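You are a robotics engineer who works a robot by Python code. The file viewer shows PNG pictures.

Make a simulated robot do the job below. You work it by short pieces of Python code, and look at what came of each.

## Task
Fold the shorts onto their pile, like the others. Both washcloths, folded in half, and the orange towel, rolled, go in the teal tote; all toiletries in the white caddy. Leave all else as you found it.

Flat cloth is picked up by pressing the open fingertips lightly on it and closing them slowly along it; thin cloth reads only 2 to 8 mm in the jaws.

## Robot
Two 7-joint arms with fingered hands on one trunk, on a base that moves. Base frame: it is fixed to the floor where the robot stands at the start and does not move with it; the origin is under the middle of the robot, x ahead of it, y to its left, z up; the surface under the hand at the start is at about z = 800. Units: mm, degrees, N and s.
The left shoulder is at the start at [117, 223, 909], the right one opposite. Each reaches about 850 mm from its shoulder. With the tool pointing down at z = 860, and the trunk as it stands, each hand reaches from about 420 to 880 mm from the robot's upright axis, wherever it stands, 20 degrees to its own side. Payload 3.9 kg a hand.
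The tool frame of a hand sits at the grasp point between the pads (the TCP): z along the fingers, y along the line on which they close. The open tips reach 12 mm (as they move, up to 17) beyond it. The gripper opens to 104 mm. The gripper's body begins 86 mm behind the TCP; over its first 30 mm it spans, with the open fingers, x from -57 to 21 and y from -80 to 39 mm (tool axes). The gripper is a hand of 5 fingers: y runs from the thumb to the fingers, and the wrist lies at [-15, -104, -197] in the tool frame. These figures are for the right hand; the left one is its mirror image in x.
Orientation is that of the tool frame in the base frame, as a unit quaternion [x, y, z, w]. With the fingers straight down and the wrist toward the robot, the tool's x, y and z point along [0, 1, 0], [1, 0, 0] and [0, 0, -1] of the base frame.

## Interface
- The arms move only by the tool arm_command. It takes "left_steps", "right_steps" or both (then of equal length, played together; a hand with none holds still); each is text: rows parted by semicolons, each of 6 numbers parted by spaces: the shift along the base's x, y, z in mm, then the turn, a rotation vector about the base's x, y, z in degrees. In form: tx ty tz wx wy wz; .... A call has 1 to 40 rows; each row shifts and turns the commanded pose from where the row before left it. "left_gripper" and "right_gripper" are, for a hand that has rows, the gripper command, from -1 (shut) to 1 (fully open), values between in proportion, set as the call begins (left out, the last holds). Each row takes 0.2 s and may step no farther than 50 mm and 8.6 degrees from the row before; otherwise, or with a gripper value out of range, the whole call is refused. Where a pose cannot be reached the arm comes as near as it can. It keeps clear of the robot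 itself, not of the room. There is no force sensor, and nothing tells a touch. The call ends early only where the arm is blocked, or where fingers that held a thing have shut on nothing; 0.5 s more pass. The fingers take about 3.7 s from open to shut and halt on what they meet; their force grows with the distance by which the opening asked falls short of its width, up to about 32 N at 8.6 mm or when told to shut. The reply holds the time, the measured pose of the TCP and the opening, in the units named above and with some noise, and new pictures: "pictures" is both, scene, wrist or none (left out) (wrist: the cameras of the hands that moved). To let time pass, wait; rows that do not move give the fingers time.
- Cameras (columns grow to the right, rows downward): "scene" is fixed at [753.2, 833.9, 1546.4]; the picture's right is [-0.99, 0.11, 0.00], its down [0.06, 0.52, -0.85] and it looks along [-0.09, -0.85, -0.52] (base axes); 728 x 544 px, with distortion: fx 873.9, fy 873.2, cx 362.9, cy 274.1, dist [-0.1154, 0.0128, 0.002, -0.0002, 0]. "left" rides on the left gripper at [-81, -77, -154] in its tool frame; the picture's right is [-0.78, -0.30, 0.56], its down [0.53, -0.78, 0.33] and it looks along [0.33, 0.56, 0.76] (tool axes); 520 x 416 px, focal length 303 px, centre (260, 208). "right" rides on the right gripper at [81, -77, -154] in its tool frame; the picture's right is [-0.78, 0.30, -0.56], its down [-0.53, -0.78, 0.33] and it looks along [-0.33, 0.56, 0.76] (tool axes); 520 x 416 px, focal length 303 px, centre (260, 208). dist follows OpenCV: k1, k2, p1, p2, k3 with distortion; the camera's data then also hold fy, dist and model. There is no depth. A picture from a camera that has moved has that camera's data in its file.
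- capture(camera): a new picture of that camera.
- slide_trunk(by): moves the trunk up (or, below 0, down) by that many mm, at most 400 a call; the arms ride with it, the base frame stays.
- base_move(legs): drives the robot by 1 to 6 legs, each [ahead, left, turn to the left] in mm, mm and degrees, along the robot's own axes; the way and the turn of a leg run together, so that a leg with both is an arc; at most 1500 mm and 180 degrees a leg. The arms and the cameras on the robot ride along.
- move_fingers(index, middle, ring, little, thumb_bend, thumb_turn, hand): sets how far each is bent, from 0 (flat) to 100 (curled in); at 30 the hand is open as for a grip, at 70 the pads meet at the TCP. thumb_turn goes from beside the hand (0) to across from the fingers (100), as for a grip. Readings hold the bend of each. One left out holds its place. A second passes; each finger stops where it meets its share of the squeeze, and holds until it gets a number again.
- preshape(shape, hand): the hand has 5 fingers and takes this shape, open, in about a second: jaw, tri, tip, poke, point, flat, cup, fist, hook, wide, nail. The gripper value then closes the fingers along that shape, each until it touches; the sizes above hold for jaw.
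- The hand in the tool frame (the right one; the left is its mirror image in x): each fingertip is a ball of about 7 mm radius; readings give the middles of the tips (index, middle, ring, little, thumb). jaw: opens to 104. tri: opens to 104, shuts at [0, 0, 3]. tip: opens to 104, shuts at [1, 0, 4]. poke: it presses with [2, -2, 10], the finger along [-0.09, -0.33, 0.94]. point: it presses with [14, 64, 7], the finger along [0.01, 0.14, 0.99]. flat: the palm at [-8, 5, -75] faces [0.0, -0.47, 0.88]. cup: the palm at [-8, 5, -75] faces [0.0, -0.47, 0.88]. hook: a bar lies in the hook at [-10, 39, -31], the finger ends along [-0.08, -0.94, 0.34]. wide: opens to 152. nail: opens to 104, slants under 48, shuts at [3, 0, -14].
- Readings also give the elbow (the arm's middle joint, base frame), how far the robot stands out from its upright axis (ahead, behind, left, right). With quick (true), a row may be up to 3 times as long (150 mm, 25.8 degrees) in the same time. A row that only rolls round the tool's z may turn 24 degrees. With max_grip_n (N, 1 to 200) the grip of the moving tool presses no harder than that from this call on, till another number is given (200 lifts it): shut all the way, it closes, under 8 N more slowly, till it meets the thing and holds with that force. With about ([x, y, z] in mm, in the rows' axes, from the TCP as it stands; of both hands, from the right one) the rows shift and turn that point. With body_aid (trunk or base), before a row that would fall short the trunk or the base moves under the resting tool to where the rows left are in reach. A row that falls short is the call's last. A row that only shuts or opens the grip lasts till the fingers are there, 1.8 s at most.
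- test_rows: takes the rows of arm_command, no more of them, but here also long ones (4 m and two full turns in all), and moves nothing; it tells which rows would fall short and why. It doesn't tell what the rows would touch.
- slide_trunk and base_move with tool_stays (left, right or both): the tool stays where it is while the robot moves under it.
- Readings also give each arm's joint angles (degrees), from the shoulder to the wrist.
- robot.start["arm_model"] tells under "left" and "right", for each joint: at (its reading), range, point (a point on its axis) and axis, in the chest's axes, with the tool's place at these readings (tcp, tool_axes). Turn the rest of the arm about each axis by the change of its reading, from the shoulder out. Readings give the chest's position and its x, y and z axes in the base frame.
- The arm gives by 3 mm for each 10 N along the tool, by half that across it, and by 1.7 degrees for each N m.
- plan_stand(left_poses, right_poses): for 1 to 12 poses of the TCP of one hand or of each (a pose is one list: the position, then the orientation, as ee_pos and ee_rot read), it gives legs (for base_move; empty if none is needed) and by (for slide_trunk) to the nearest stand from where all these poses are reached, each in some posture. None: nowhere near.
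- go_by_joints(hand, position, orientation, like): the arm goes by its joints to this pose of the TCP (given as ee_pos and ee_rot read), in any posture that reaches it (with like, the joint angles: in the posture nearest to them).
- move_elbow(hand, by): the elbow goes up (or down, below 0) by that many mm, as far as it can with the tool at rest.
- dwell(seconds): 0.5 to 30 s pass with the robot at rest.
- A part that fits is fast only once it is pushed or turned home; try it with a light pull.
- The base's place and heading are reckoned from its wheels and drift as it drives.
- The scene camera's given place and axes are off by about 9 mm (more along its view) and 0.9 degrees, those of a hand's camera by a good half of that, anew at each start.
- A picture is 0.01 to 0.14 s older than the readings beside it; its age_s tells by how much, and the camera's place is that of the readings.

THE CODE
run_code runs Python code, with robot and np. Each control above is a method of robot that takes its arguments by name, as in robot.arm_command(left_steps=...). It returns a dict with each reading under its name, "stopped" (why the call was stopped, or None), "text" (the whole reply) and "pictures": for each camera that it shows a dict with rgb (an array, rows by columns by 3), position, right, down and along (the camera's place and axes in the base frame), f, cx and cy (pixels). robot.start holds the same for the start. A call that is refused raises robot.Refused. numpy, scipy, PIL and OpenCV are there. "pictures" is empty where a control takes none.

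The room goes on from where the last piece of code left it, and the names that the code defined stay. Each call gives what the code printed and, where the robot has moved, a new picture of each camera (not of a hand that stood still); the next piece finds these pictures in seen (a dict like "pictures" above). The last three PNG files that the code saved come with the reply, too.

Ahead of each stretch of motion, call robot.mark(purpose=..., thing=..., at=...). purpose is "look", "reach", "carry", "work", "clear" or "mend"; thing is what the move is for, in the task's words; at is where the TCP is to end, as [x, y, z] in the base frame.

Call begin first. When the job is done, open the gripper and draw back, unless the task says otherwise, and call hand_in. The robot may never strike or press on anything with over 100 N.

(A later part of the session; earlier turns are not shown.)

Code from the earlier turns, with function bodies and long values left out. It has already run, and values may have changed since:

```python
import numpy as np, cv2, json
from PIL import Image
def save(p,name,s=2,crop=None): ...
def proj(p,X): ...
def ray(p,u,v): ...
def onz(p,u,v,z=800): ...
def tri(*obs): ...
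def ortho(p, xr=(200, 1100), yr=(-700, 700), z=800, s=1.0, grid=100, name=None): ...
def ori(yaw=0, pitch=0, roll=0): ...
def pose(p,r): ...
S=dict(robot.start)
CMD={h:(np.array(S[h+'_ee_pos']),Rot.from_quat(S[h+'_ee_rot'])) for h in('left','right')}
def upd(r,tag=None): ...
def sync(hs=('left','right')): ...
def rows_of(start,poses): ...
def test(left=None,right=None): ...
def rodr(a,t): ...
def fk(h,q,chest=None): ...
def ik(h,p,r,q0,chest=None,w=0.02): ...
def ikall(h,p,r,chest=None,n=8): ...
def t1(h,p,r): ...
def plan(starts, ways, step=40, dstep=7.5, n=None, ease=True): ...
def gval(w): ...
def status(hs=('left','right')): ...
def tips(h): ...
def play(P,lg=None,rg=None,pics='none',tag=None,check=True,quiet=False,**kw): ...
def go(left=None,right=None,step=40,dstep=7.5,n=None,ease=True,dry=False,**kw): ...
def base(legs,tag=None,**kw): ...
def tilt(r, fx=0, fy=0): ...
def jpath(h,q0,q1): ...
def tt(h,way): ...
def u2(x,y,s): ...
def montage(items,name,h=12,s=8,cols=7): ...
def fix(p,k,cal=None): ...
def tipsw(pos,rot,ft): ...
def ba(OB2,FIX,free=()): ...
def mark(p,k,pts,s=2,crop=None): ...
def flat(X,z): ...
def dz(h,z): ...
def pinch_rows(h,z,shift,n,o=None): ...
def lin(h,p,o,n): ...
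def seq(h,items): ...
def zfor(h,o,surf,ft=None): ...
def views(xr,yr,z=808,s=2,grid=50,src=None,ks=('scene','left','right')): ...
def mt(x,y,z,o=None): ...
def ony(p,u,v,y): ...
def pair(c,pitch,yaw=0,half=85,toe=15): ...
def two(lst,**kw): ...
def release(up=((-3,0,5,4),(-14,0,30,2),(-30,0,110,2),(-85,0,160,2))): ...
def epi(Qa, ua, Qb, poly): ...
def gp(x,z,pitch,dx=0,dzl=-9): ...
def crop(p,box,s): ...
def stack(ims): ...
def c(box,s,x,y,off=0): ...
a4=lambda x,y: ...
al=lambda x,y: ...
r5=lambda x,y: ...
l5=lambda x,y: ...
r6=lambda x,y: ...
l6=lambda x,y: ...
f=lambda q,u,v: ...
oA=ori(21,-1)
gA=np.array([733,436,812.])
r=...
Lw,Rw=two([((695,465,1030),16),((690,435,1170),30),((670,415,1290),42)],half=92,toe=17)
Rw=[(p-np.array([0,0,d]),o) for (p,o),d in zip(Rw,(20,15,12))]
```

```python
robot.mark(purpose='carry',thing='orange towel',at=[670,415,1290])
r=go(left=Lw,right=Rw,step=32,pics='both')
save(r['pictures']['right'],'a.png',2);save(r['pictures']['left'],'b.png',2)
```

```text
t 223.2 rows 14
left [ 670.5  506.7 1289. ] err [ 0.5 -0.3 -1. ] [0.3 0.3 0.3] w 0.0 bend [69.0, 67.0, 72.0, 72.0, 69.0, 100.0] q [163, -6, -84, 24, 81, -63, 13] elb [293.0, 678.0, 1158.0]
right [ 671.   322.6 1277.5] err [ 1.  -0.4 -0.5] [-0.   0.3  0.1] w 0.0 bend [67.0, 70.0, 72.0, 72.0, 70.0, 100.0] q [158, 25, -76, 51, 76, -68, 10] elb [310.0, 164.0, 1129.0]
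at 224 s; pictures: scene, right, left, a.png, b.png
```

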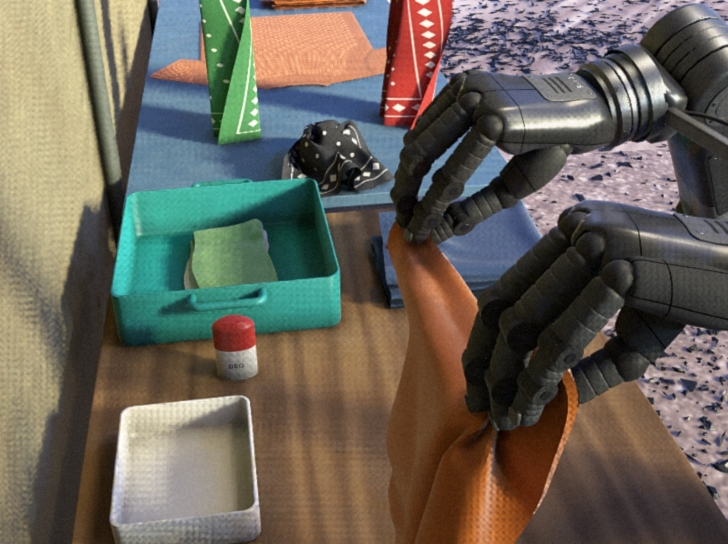

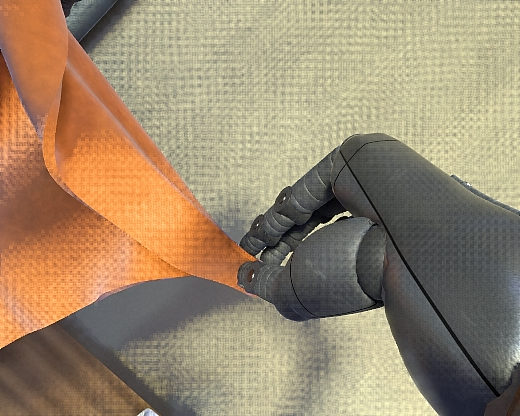

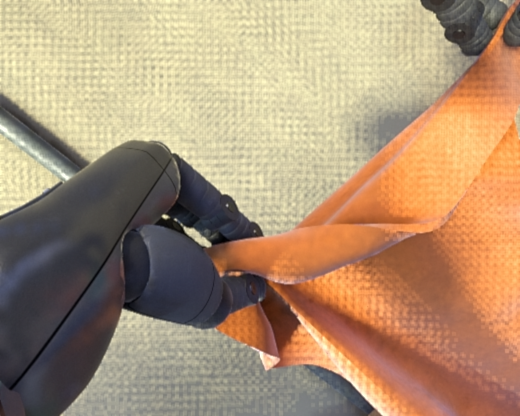

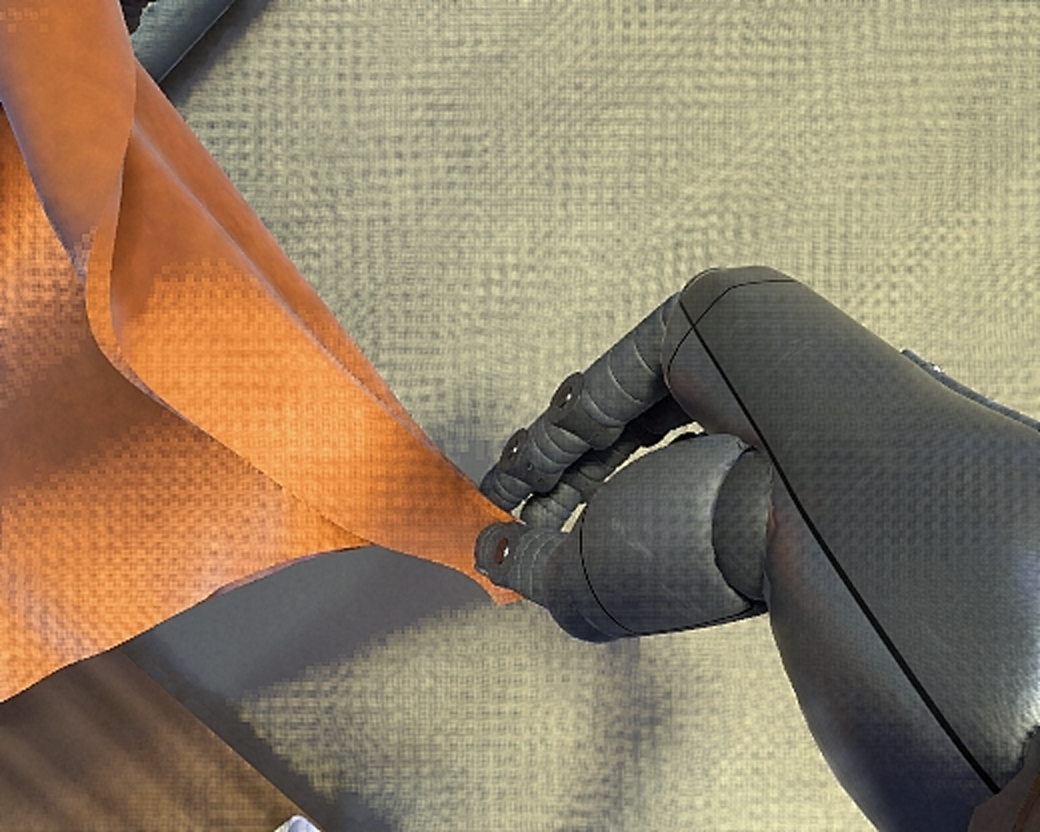

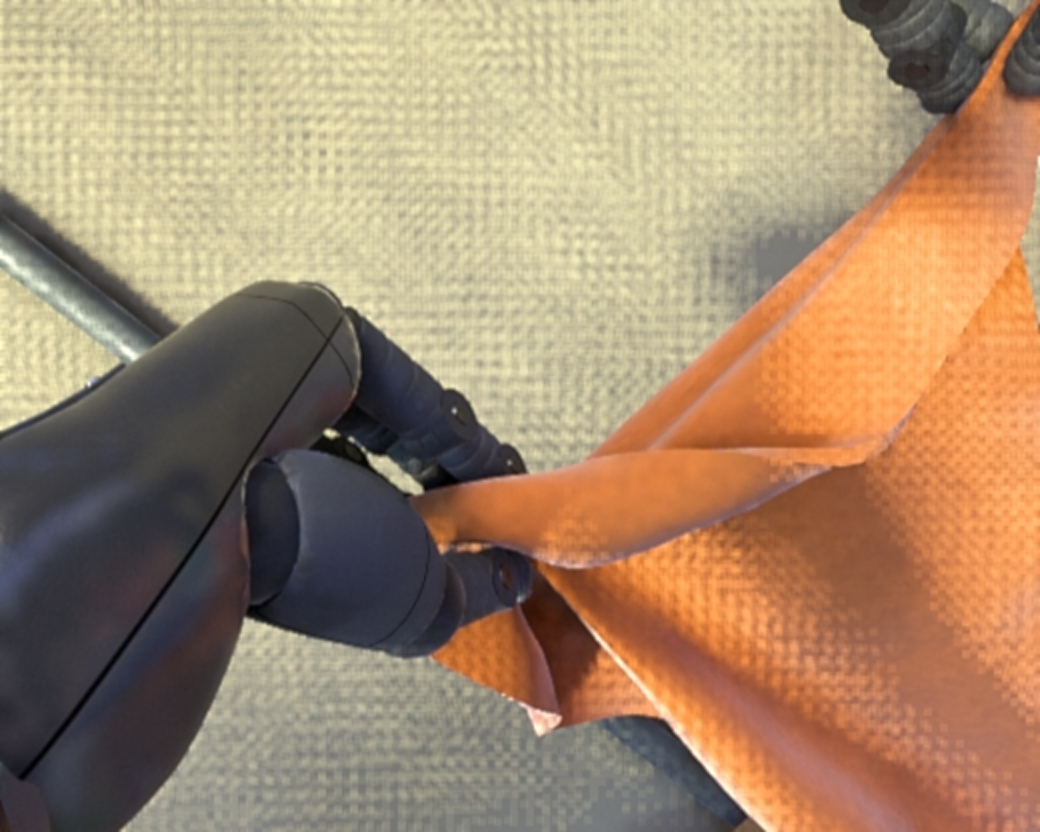

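```python
robot.mark(purpose='carry',thing='orange towel',at=[585,-60,1290])
r=base([[-97,-472,-1.5]])
save(r['pictures']['scene'],'a.png',2)
```

```text
base None [-112.6, 37.9, 0.3] 228.8
left [ 579.1   36.1 1289.2] err [0. 0. 0.] [0. 0. 0.] w 0.0 bend [69.0, 67.0, 72.0, 72.0, 69.0, 100.0] q [163, -5, -84, 24, 81, -63, 13] elb [206.0, 215.0, 1158.0]
right [ 575.6 -147.5 1277.9] err [0. 0. 0.] [0. 0. 0.] w 0.0 bend [67.0, 70.0, 72.0, 72.0, 70.0, 100.0] q [158, 25, -76, 51, 76, -68, 10] elb [212.0, -300.0, 1129.0]
at 229 s; pictures: scene, right, left, a.png
```

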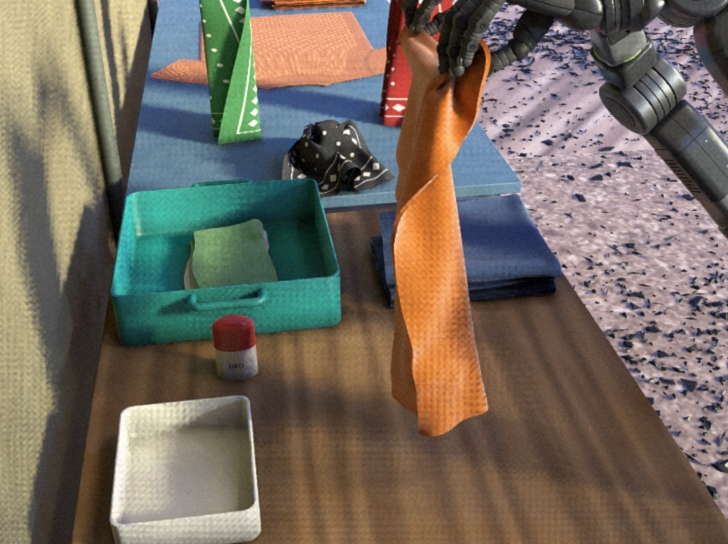

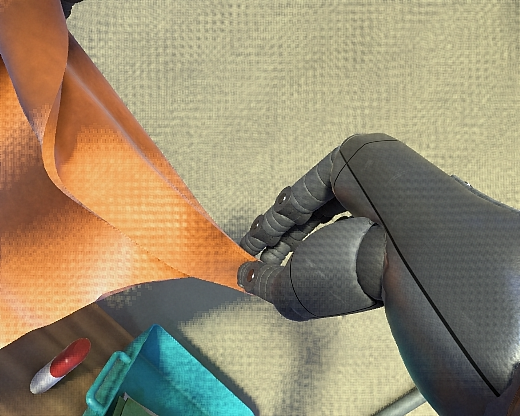

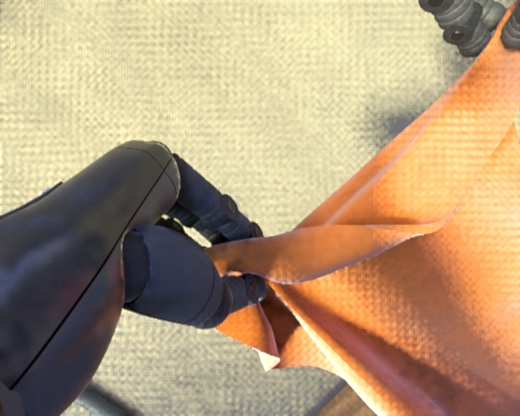

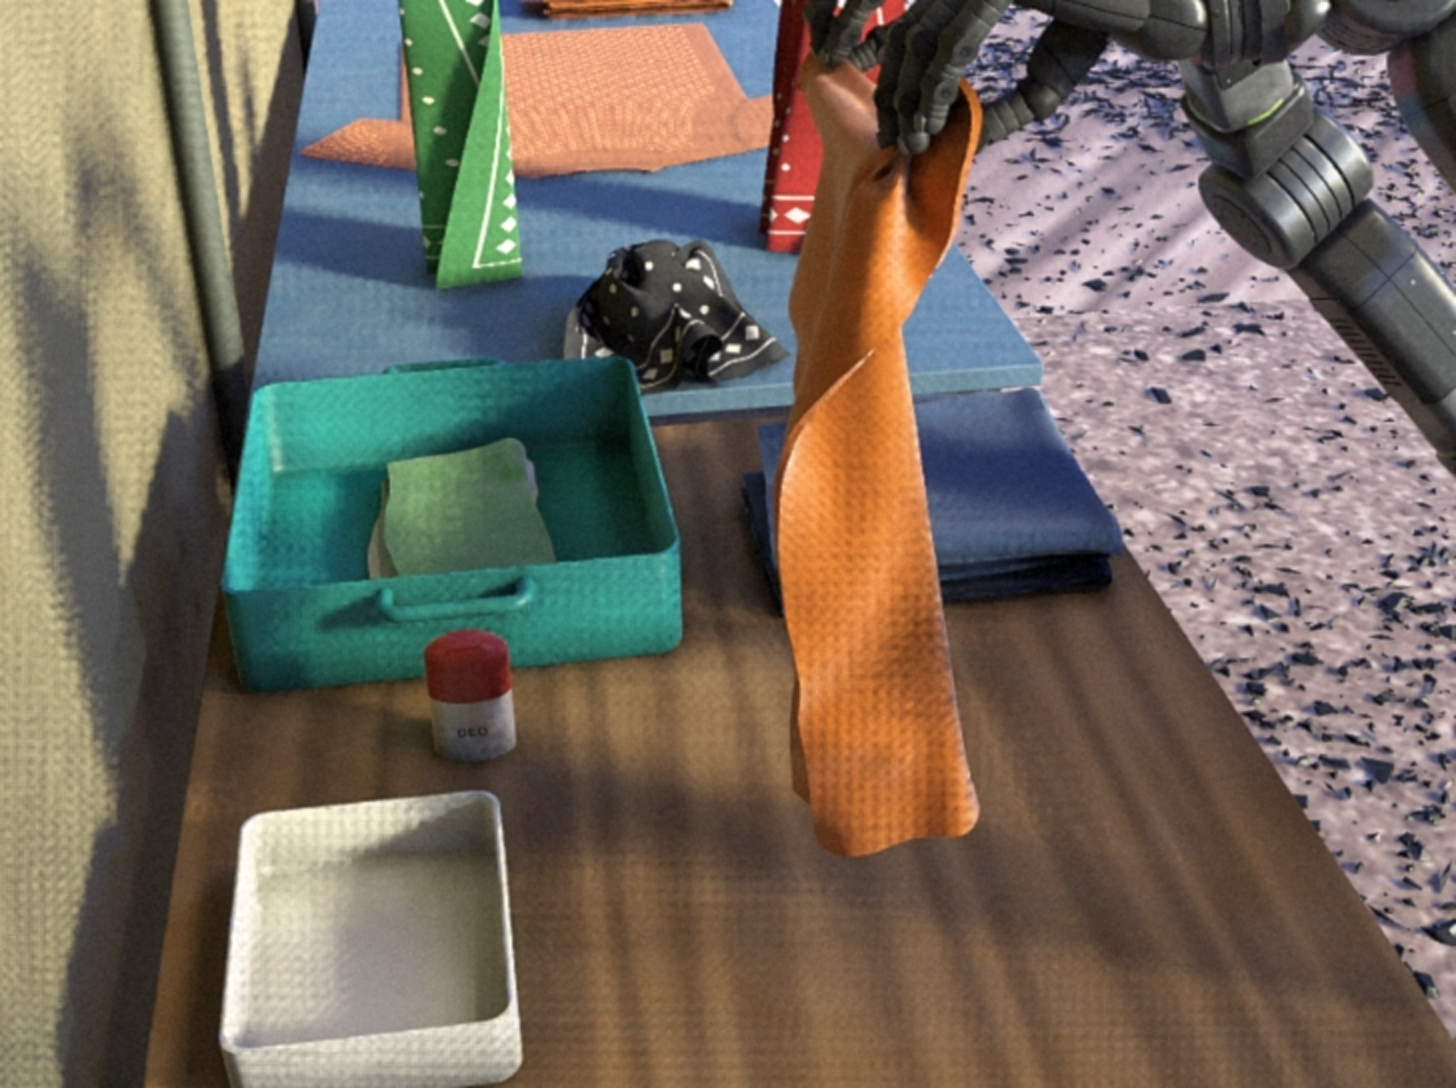

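```python
ps=seen['scene'];QS=fix(ps,'S')
for y in (70,40,10): print(y,ony(QS,425,435,y).round(),ony(QS,487,412,y).round())
for y in (-100,-150,-190): print(y,ony(QS,393,395,y).round())
im=mark(ps,'S',list(tips('left'))+list(tips('right')),s=3,crop=(330,0,600,200));Image.fromarray(im).save('a.png')
save(ps,'b.png',3,(330,150,560,470))
```

```text
70 [597.  70. 840.] [523.  70. 869.]
40 [591.  40. 813.] [515.  40. 842.]
10 [585.  10. 785.] [506.  10. 815.]
-100 [ 612. -100.  763.]
-150 [ 604. -150.  721.]
-190 [ 598. -190.  688.]
at 229 s; pictures: a.png, b.png
```

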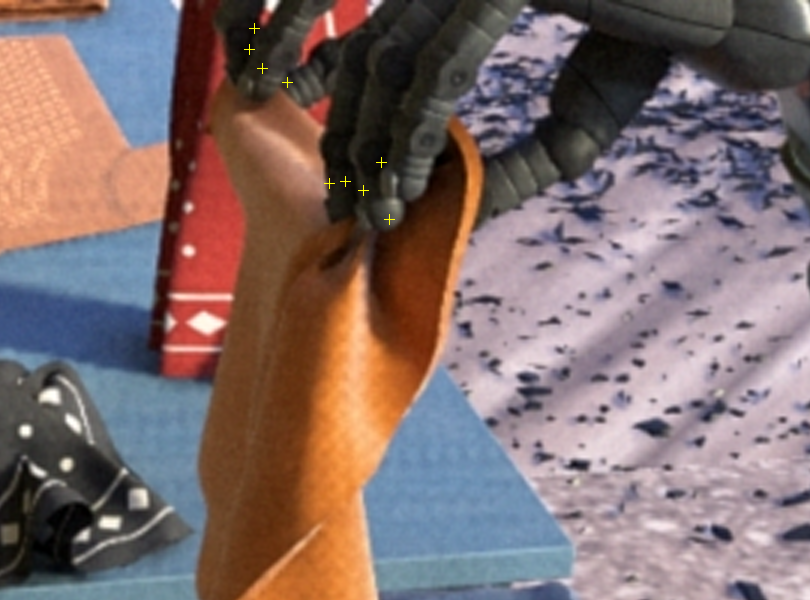

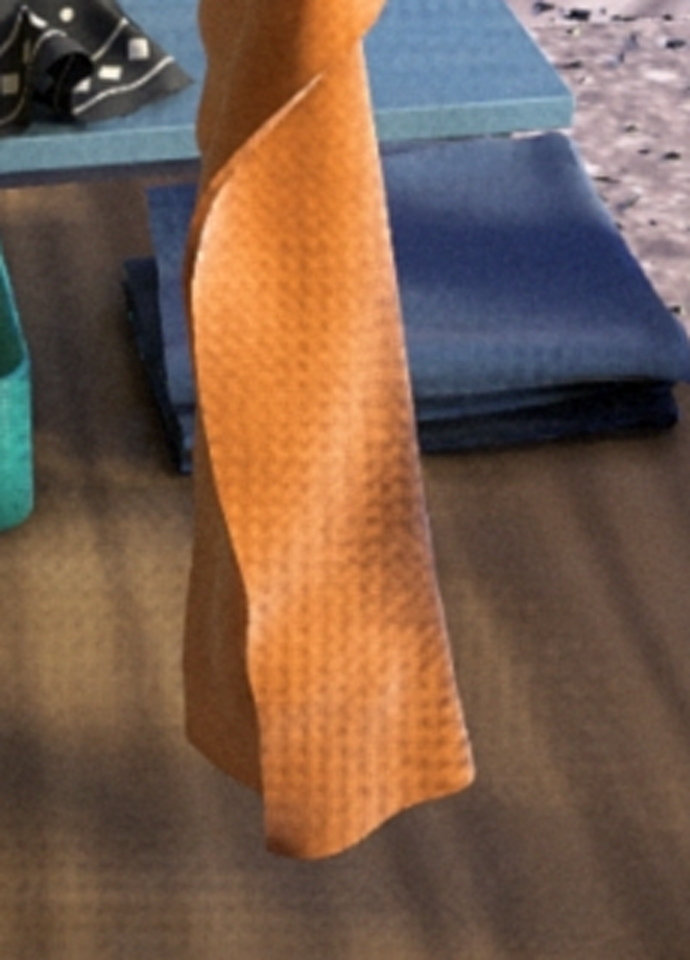

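```python
A1=[((450,25,1290),42),((362,62,1272),40)]
A2=[((410,52,1238),38),((500,38,1175),33),((640,32,1035),27),((745,32,905),24),((765,32,845),20)]
def mk(A,dz=12):
    Lw,Rw=two(A,half=94,toe=17);return Lw,[(p-np.array([0,0,dz]),o) for p,o in Rw]
Lw,Rw=mk(A1+A2)
P=go(left=Lw,right=Rw,dry=True,step=32);print(len(P['left']))
```

```text
every row is in reach
left fingertips at the last pose, as now bent (base frame): [[768.0, 118.0, 840.0], [777.0, 135.0, 842.0], [772.0, 152.0, 847.0], [774.0, 166.0, 861.0], [755.0, 137.0, 838.0]]
right fingertips at the last pose, as now bent (base frame): [[771.0, -54.0, 830.0], [775.0, -70.0, 831.0], [772.0, -87.0, 835.0], [774.0, -101.0, 850.0], [757.0, -64.0, 826.0]]
28
at 232 s; pictures: scene
```

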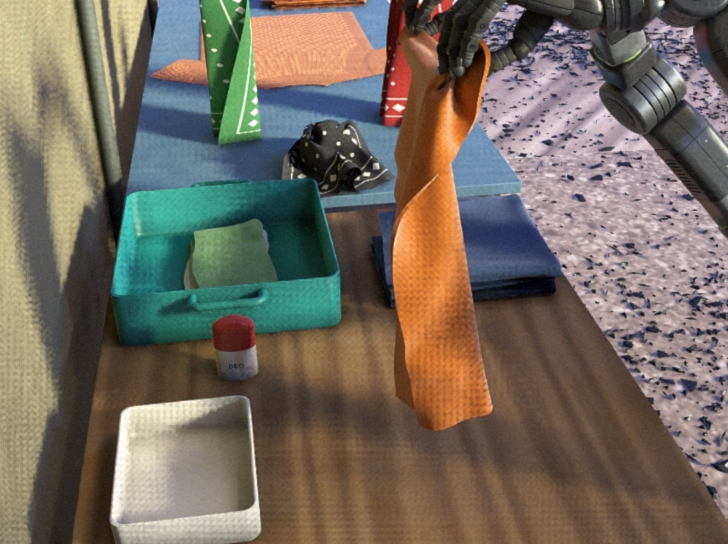

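```python
robot.mark(purpose='carry',thing='orange towel',at=[755,32,845])
Lw,Rw=mk(A1+A2[:2]+[((570,34,1105),30)])
r=go(left=Lw,right=Rw,step=28,pics='scene')
save(r['pictures']['scene'],'a.png',2.5,(330,80,728,544))
```

```text
t 236.7 rows 20
left [ 568.2  128.4 1105.2] err [-1.8  0.4  0.2] [-0.1 -0.2 -0.2] w 0.0 bend [70.0, 67.0, 72.0, 72.0, 70.0, 100.0] q [137, 24, -64, 80, 59, -81, 33] elb [275.0, 385.0, 1041.0]
right [ 568.8  -57.7 1093.7] err [-1.2  2.3  0.7] [-0.  -0.2  0.2] w 0.0 bend [68.0, 70.0, 72.0, 72.0, 70.0, 100.0] q [137, 28, -66, 83, 61, -79, 34] elb [270.0, -318.0, 1037.0]
at 237 s; pictures: scene, right, left, a.png
```

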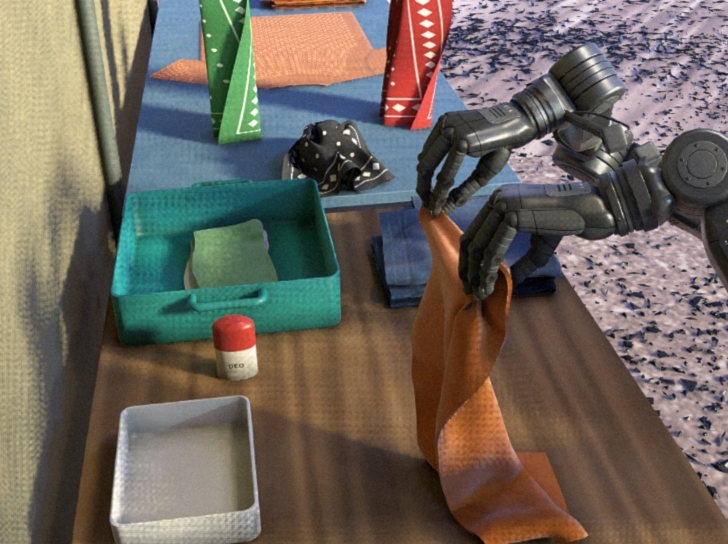

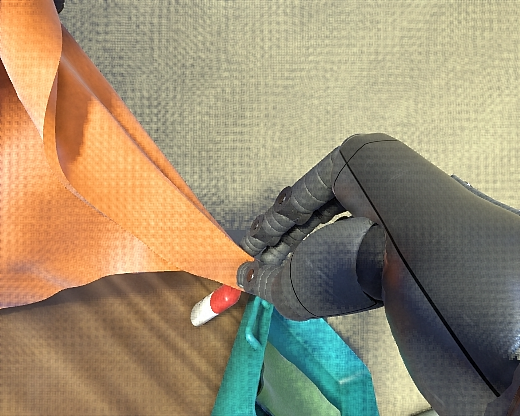

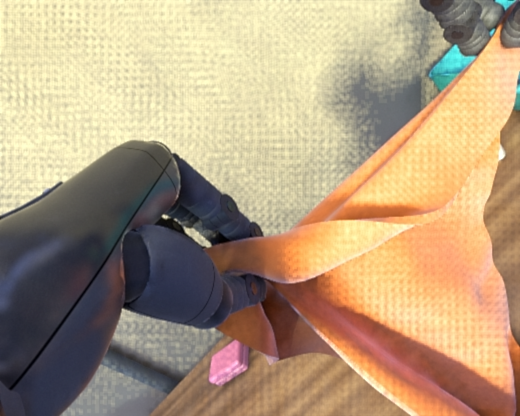

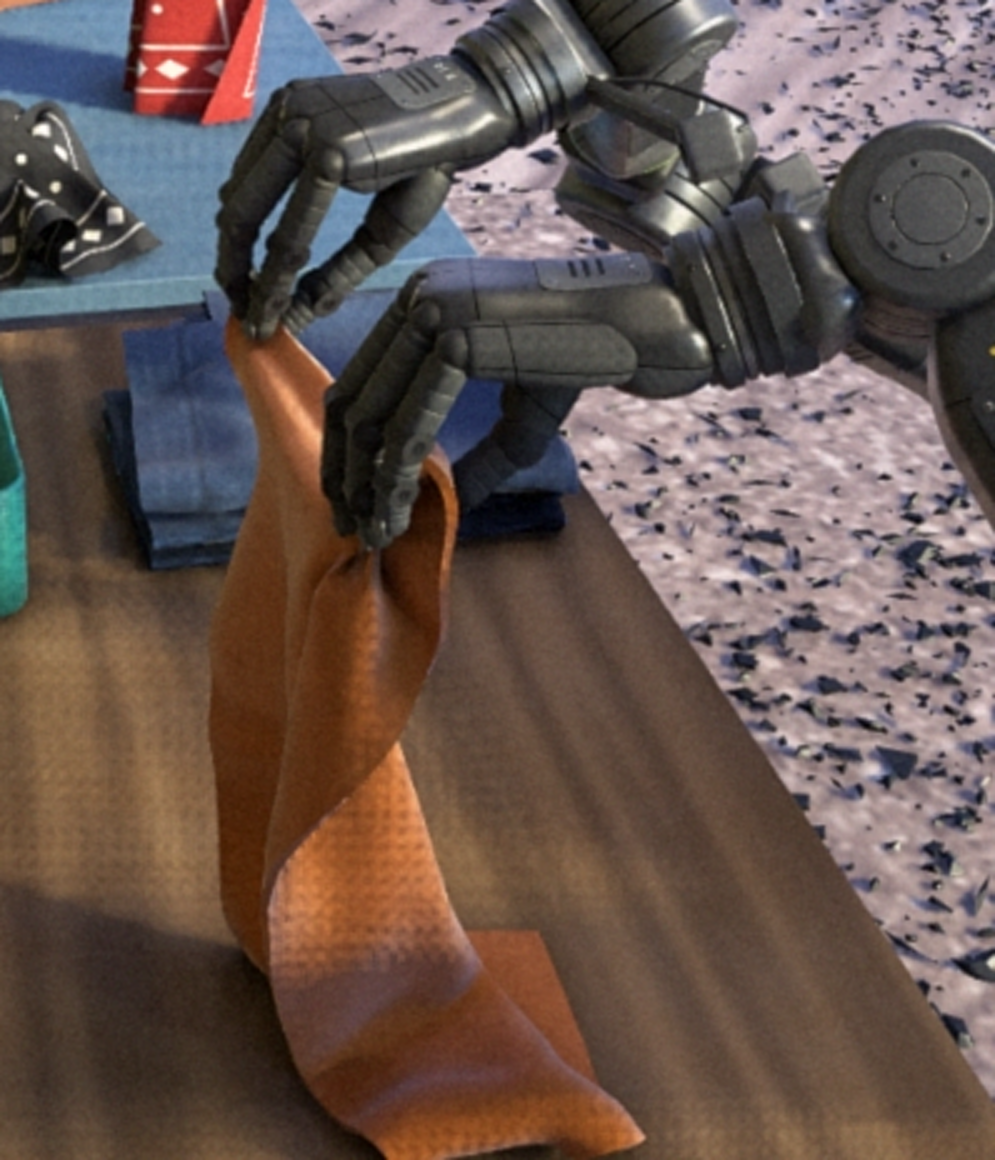

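```python
QS=fix(seen['scene'],'S');ortho(QS,(280,850),(-250,260),z=804,s=2,grid=50,name='a.png')
for u in [(546,453),(587,537),(568,512),(483,542),(548,536)]:print(onz(QS,*u,804).round())
```

```text
[447.  82. 804.]
[439. 218. 804.]
[449. 179. 804.]
[555. 210. 804.]
[482. 211. 804.]
at 237 s; pictures: a.png
```

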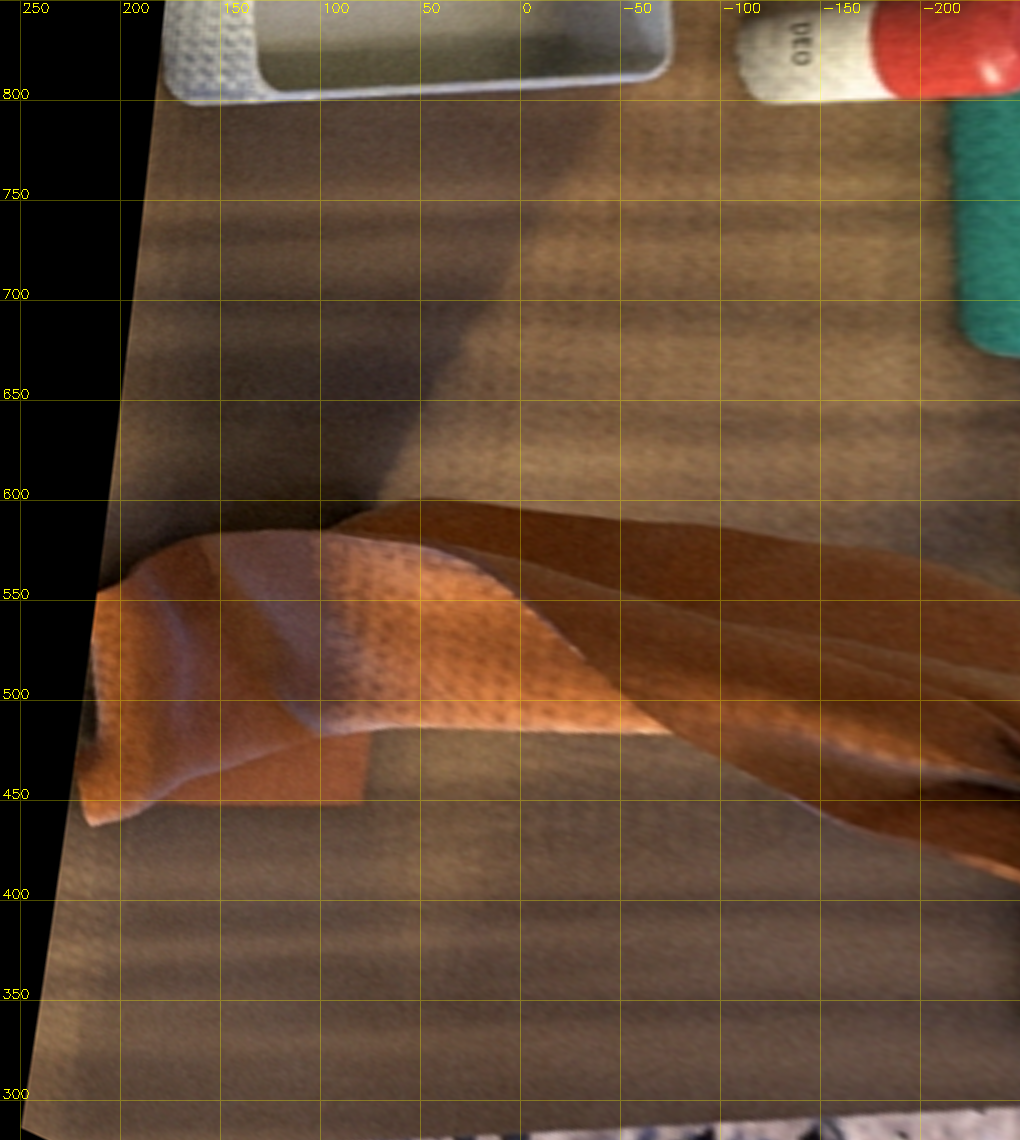

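```python
Lw,Rw=two([((545,30,1050),25),((470,22,930),12),((405,18,850),3),((392,18,826),0)],half=94,toe=12)
Rw=[(p-np.array([0,0,d]),o) for (p,o),d in zip(Rw,(12,10,8,6))]
go(left=Lw,right=Rw,dry=True)
robot.mark(purpose='mend',thing='orange towel',at=[392,112,826])
r=go(left=Lw,right=Rw,step=28,pics='both')
save(r['pictures']['scene'],'a.png',2.5,(330,200,728,544));save(r['pictures']['left'],'b.png',2);save(r['pictures']['right'],'c.png',2)
```

```text
every row is in reach
left fingertips at the last pose, as now bent (base frame): [[394.0, 104.0, 821.0], [400.0, 121.0, 818.0], [397.0, 138.0, 825.0], [402.0, 153.0, 837.0], [378.0, 121.0, 822.0]]
right fingertips at the last pose, as now bent (base frame): [[396.0, -69.0, 815.0], [399.0, -85.0, 815.0], [397.0, -102.0, 820.0], [402.0, -116.0, 833.0], [380.0, -78.0, 816.0]]
t 241.3 rows 13
left [391.4 112.1 826.8] err [-0.6  0.1  0.8] [-0.3 -0.2 -0. ] w 0.0 bend [70.0, 69.0, 72.0, 72.0, 70.0, 100.0] q [117, 35, -70, 124, 69, -97, 72] elb [278.0, 439.0, 936.0]
right [391.8 -74.9 821.2] err [-0.2  1.1  1.2] [-0.1 -0.5 -0.1] w 0.0 bend [69.0, 70.0, 72.0, 72.0, 70.0, 100.0] q [116, 45, -70, 128, 70, -94, 67] elb [247.0, -397.0, 930.0]
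at 242 s; pictures: scene, right, left, a.png, b.png, c.png
```

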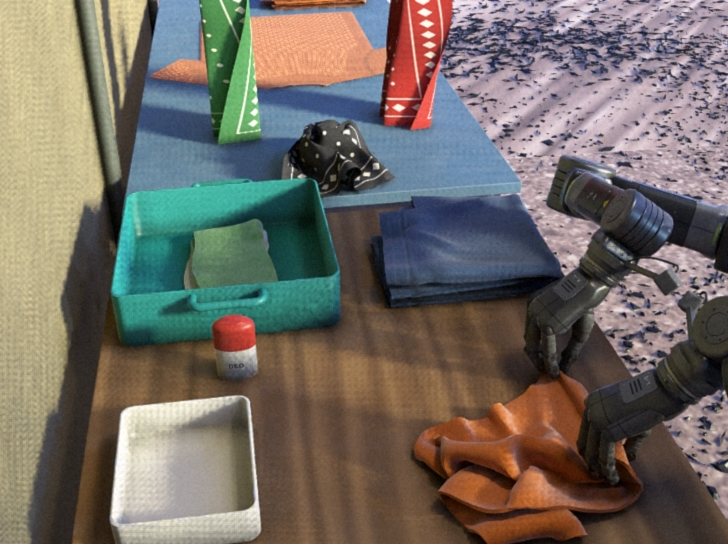

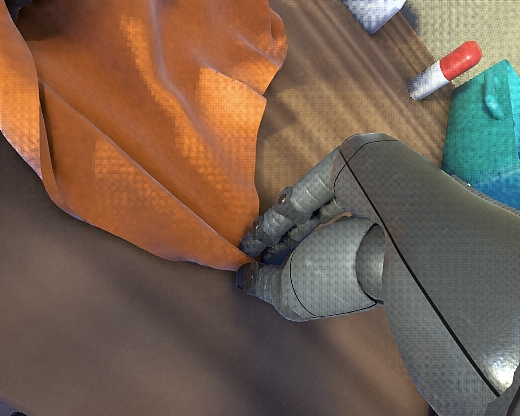

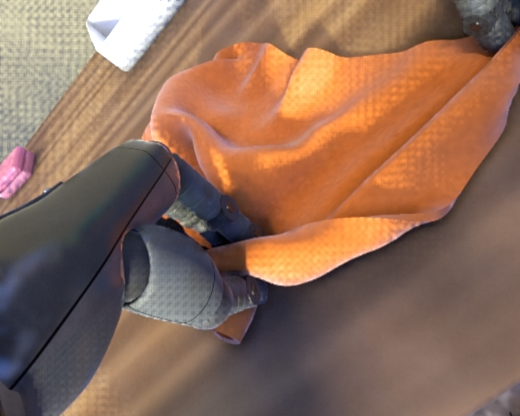

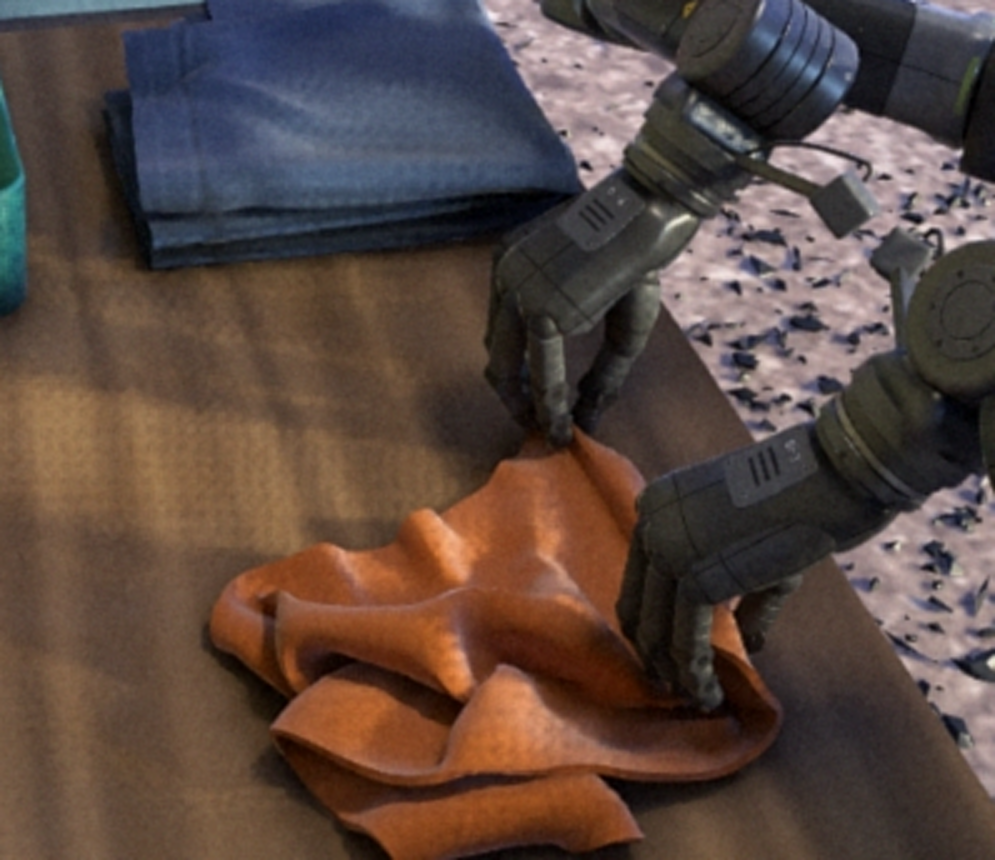

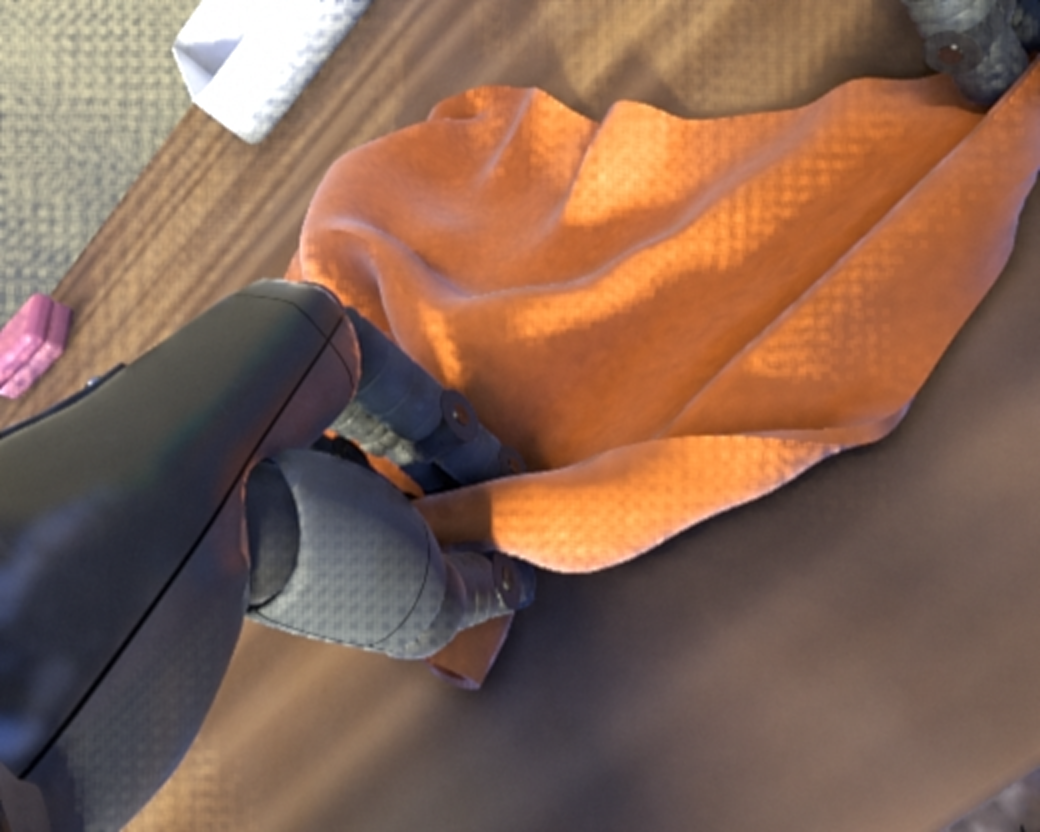

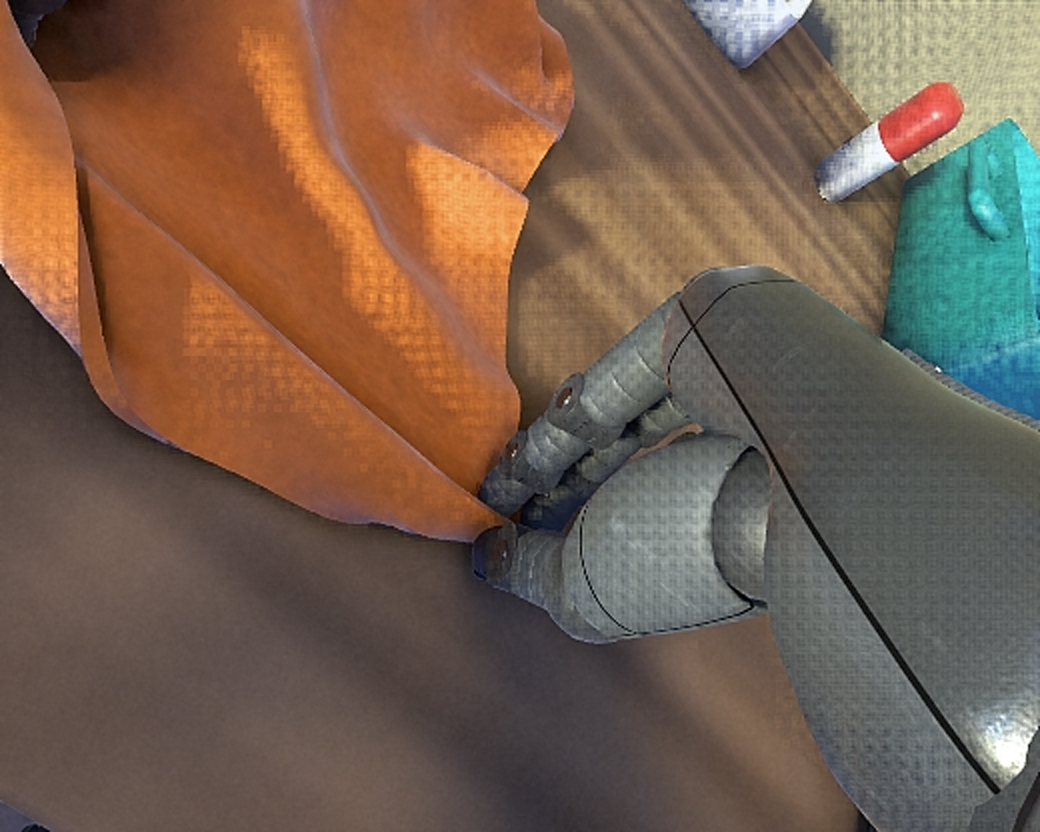

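```python
p0,o0=CMD['left']
W=seq('left',[(p0+[-3,0,3],o0,5),(p0+[-25,6,16],o0,2),(p0+[-55,16,30],ori(-10,-3),2),((335,145,885),ori(-6,-6),2)])
test(left=W)
robot.mark(purpose='mend',thing='orange towel',at=[335,145,885])
r=play({'left':W},lg=50,pics='both')
T3=r['pictures'];T3['right']=robot.capture(camera='right')['pictures']['right']
save(T3['scene'],'a.png',2.5,(330,200,728,544));save(T3['left'],'b.png',2);save(T3['right'],'c.png',2)
```

```text
every row is in reach
left fingertips at the last pose, as now bent (base frame): [[335.0, 138.0, 880.0], [341.0, 155.0, 878.0], [337.0, 172.0, 885.0], [342.0, 186.0, 896.0], [319.0, 153.0, 882.0]]
t 245.8 rows 11
left [333.8 145.  884.8] err [-1.2  0.  -0.2] [-0.3 -0.3 -0.1] w 49.2 bend [51.0, 51.0, 51.0, 51.0, 52.0, 100.0] q [132, 39, -70, 126, 90, -102, 80] elb [249.0, 459.0, 1001.0]
at 246 s; pictures: scene, left, a.png, b.png, c.png
```

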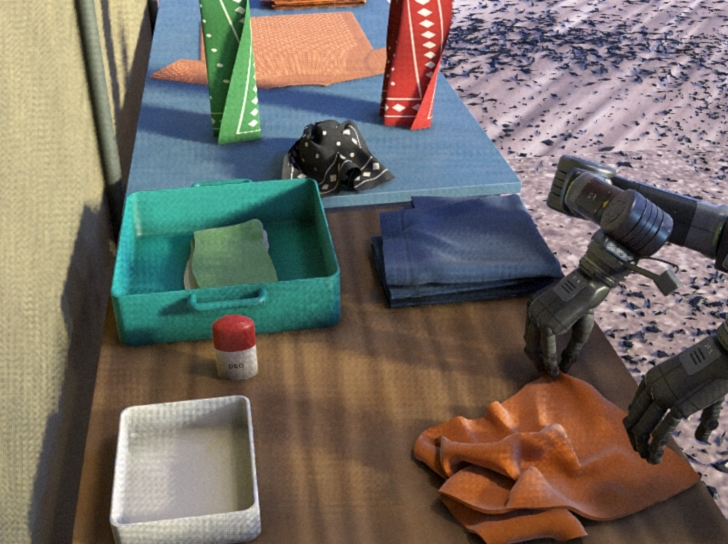

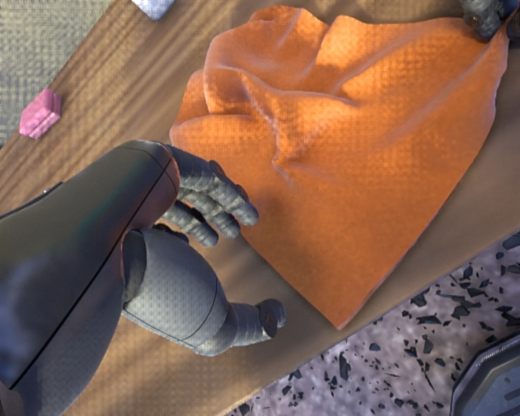

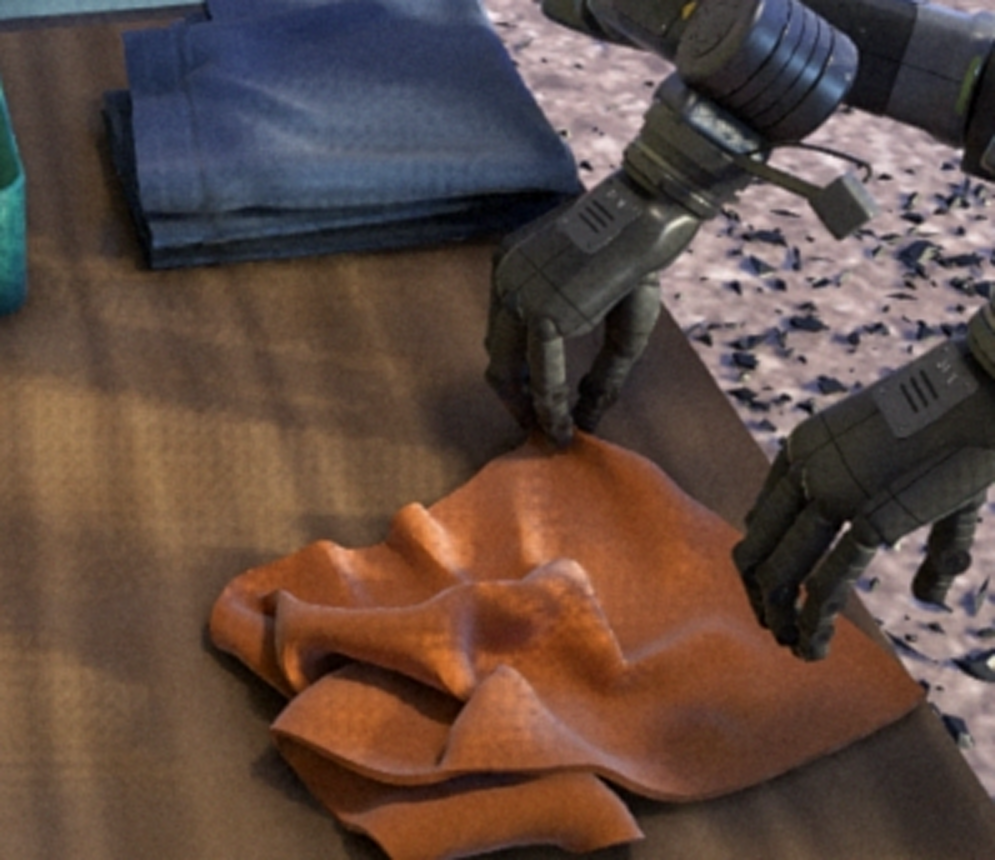

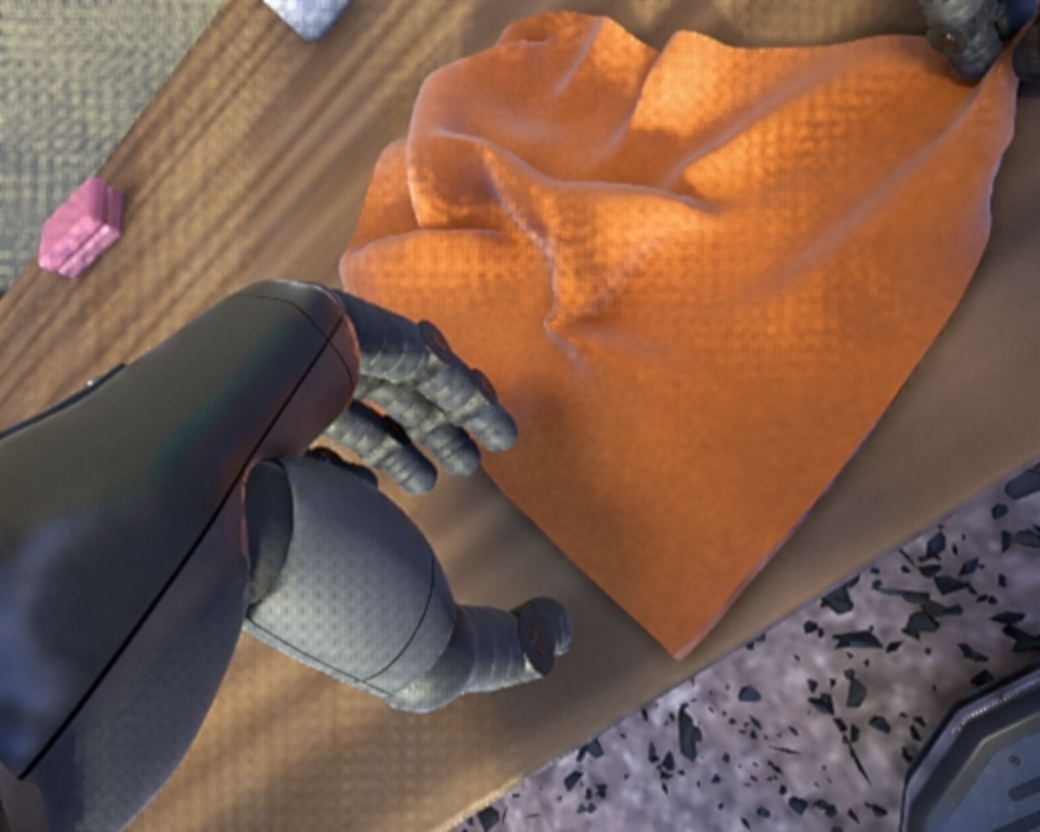

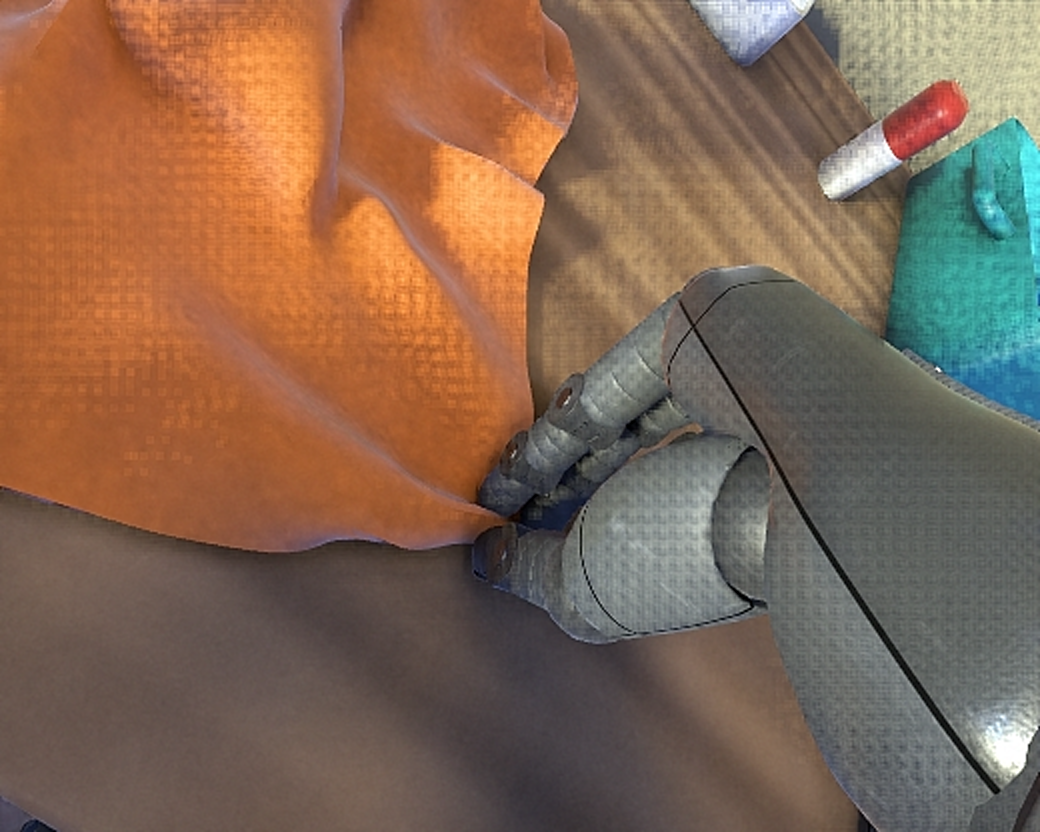

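```python
L3=fix(T3['left'],'L');S3=fix(T3['scene'],'S');R3=fix(T3['right'],'R')
print('B',onz(L3,678/2,657/2,803).round(),onz(S3,700,481,803).round())
print('short',[onz(L3,u/2,v/2,803).round() for u,v in[(730,597),(800,522),(870,430),(940,330),(990,240),(1012,140)]])
print('long',[onz(L3,u/2,v/2,803).round() for u,v in[(610,594),(540,525),(485,470)]])
print('table',[onz(L3,u/2,v/2,800).round() for u,v in[(460,826),(690,680),(1035,462)]])
ortho(L3,(240,640),(-150,260),z=803,s=2.2,grid=50,name='a.png');ortho(S3,(240,640),(-150,260),z=803,s=2.2,grid=50,name='b.png')
```

```text
B [281. 145. 803.] [276. 153. 803.]
short [array([289., 116., 803.]), array([298.,  79., 803.]), array([310.,  41., 803.]), array([325.,   2., 803.]), array([340., -30., 803.]), array([365., -59., 803.])]
long [array([315., 157., 803.]), array([357., 169., 803.]), array([398., 181., 803.])]
table [array([271., 270., 800.]), array([273., 147., 800.]), array([275.,  12., 800.])]
at 246 s; pictures: a.png, b.png
```

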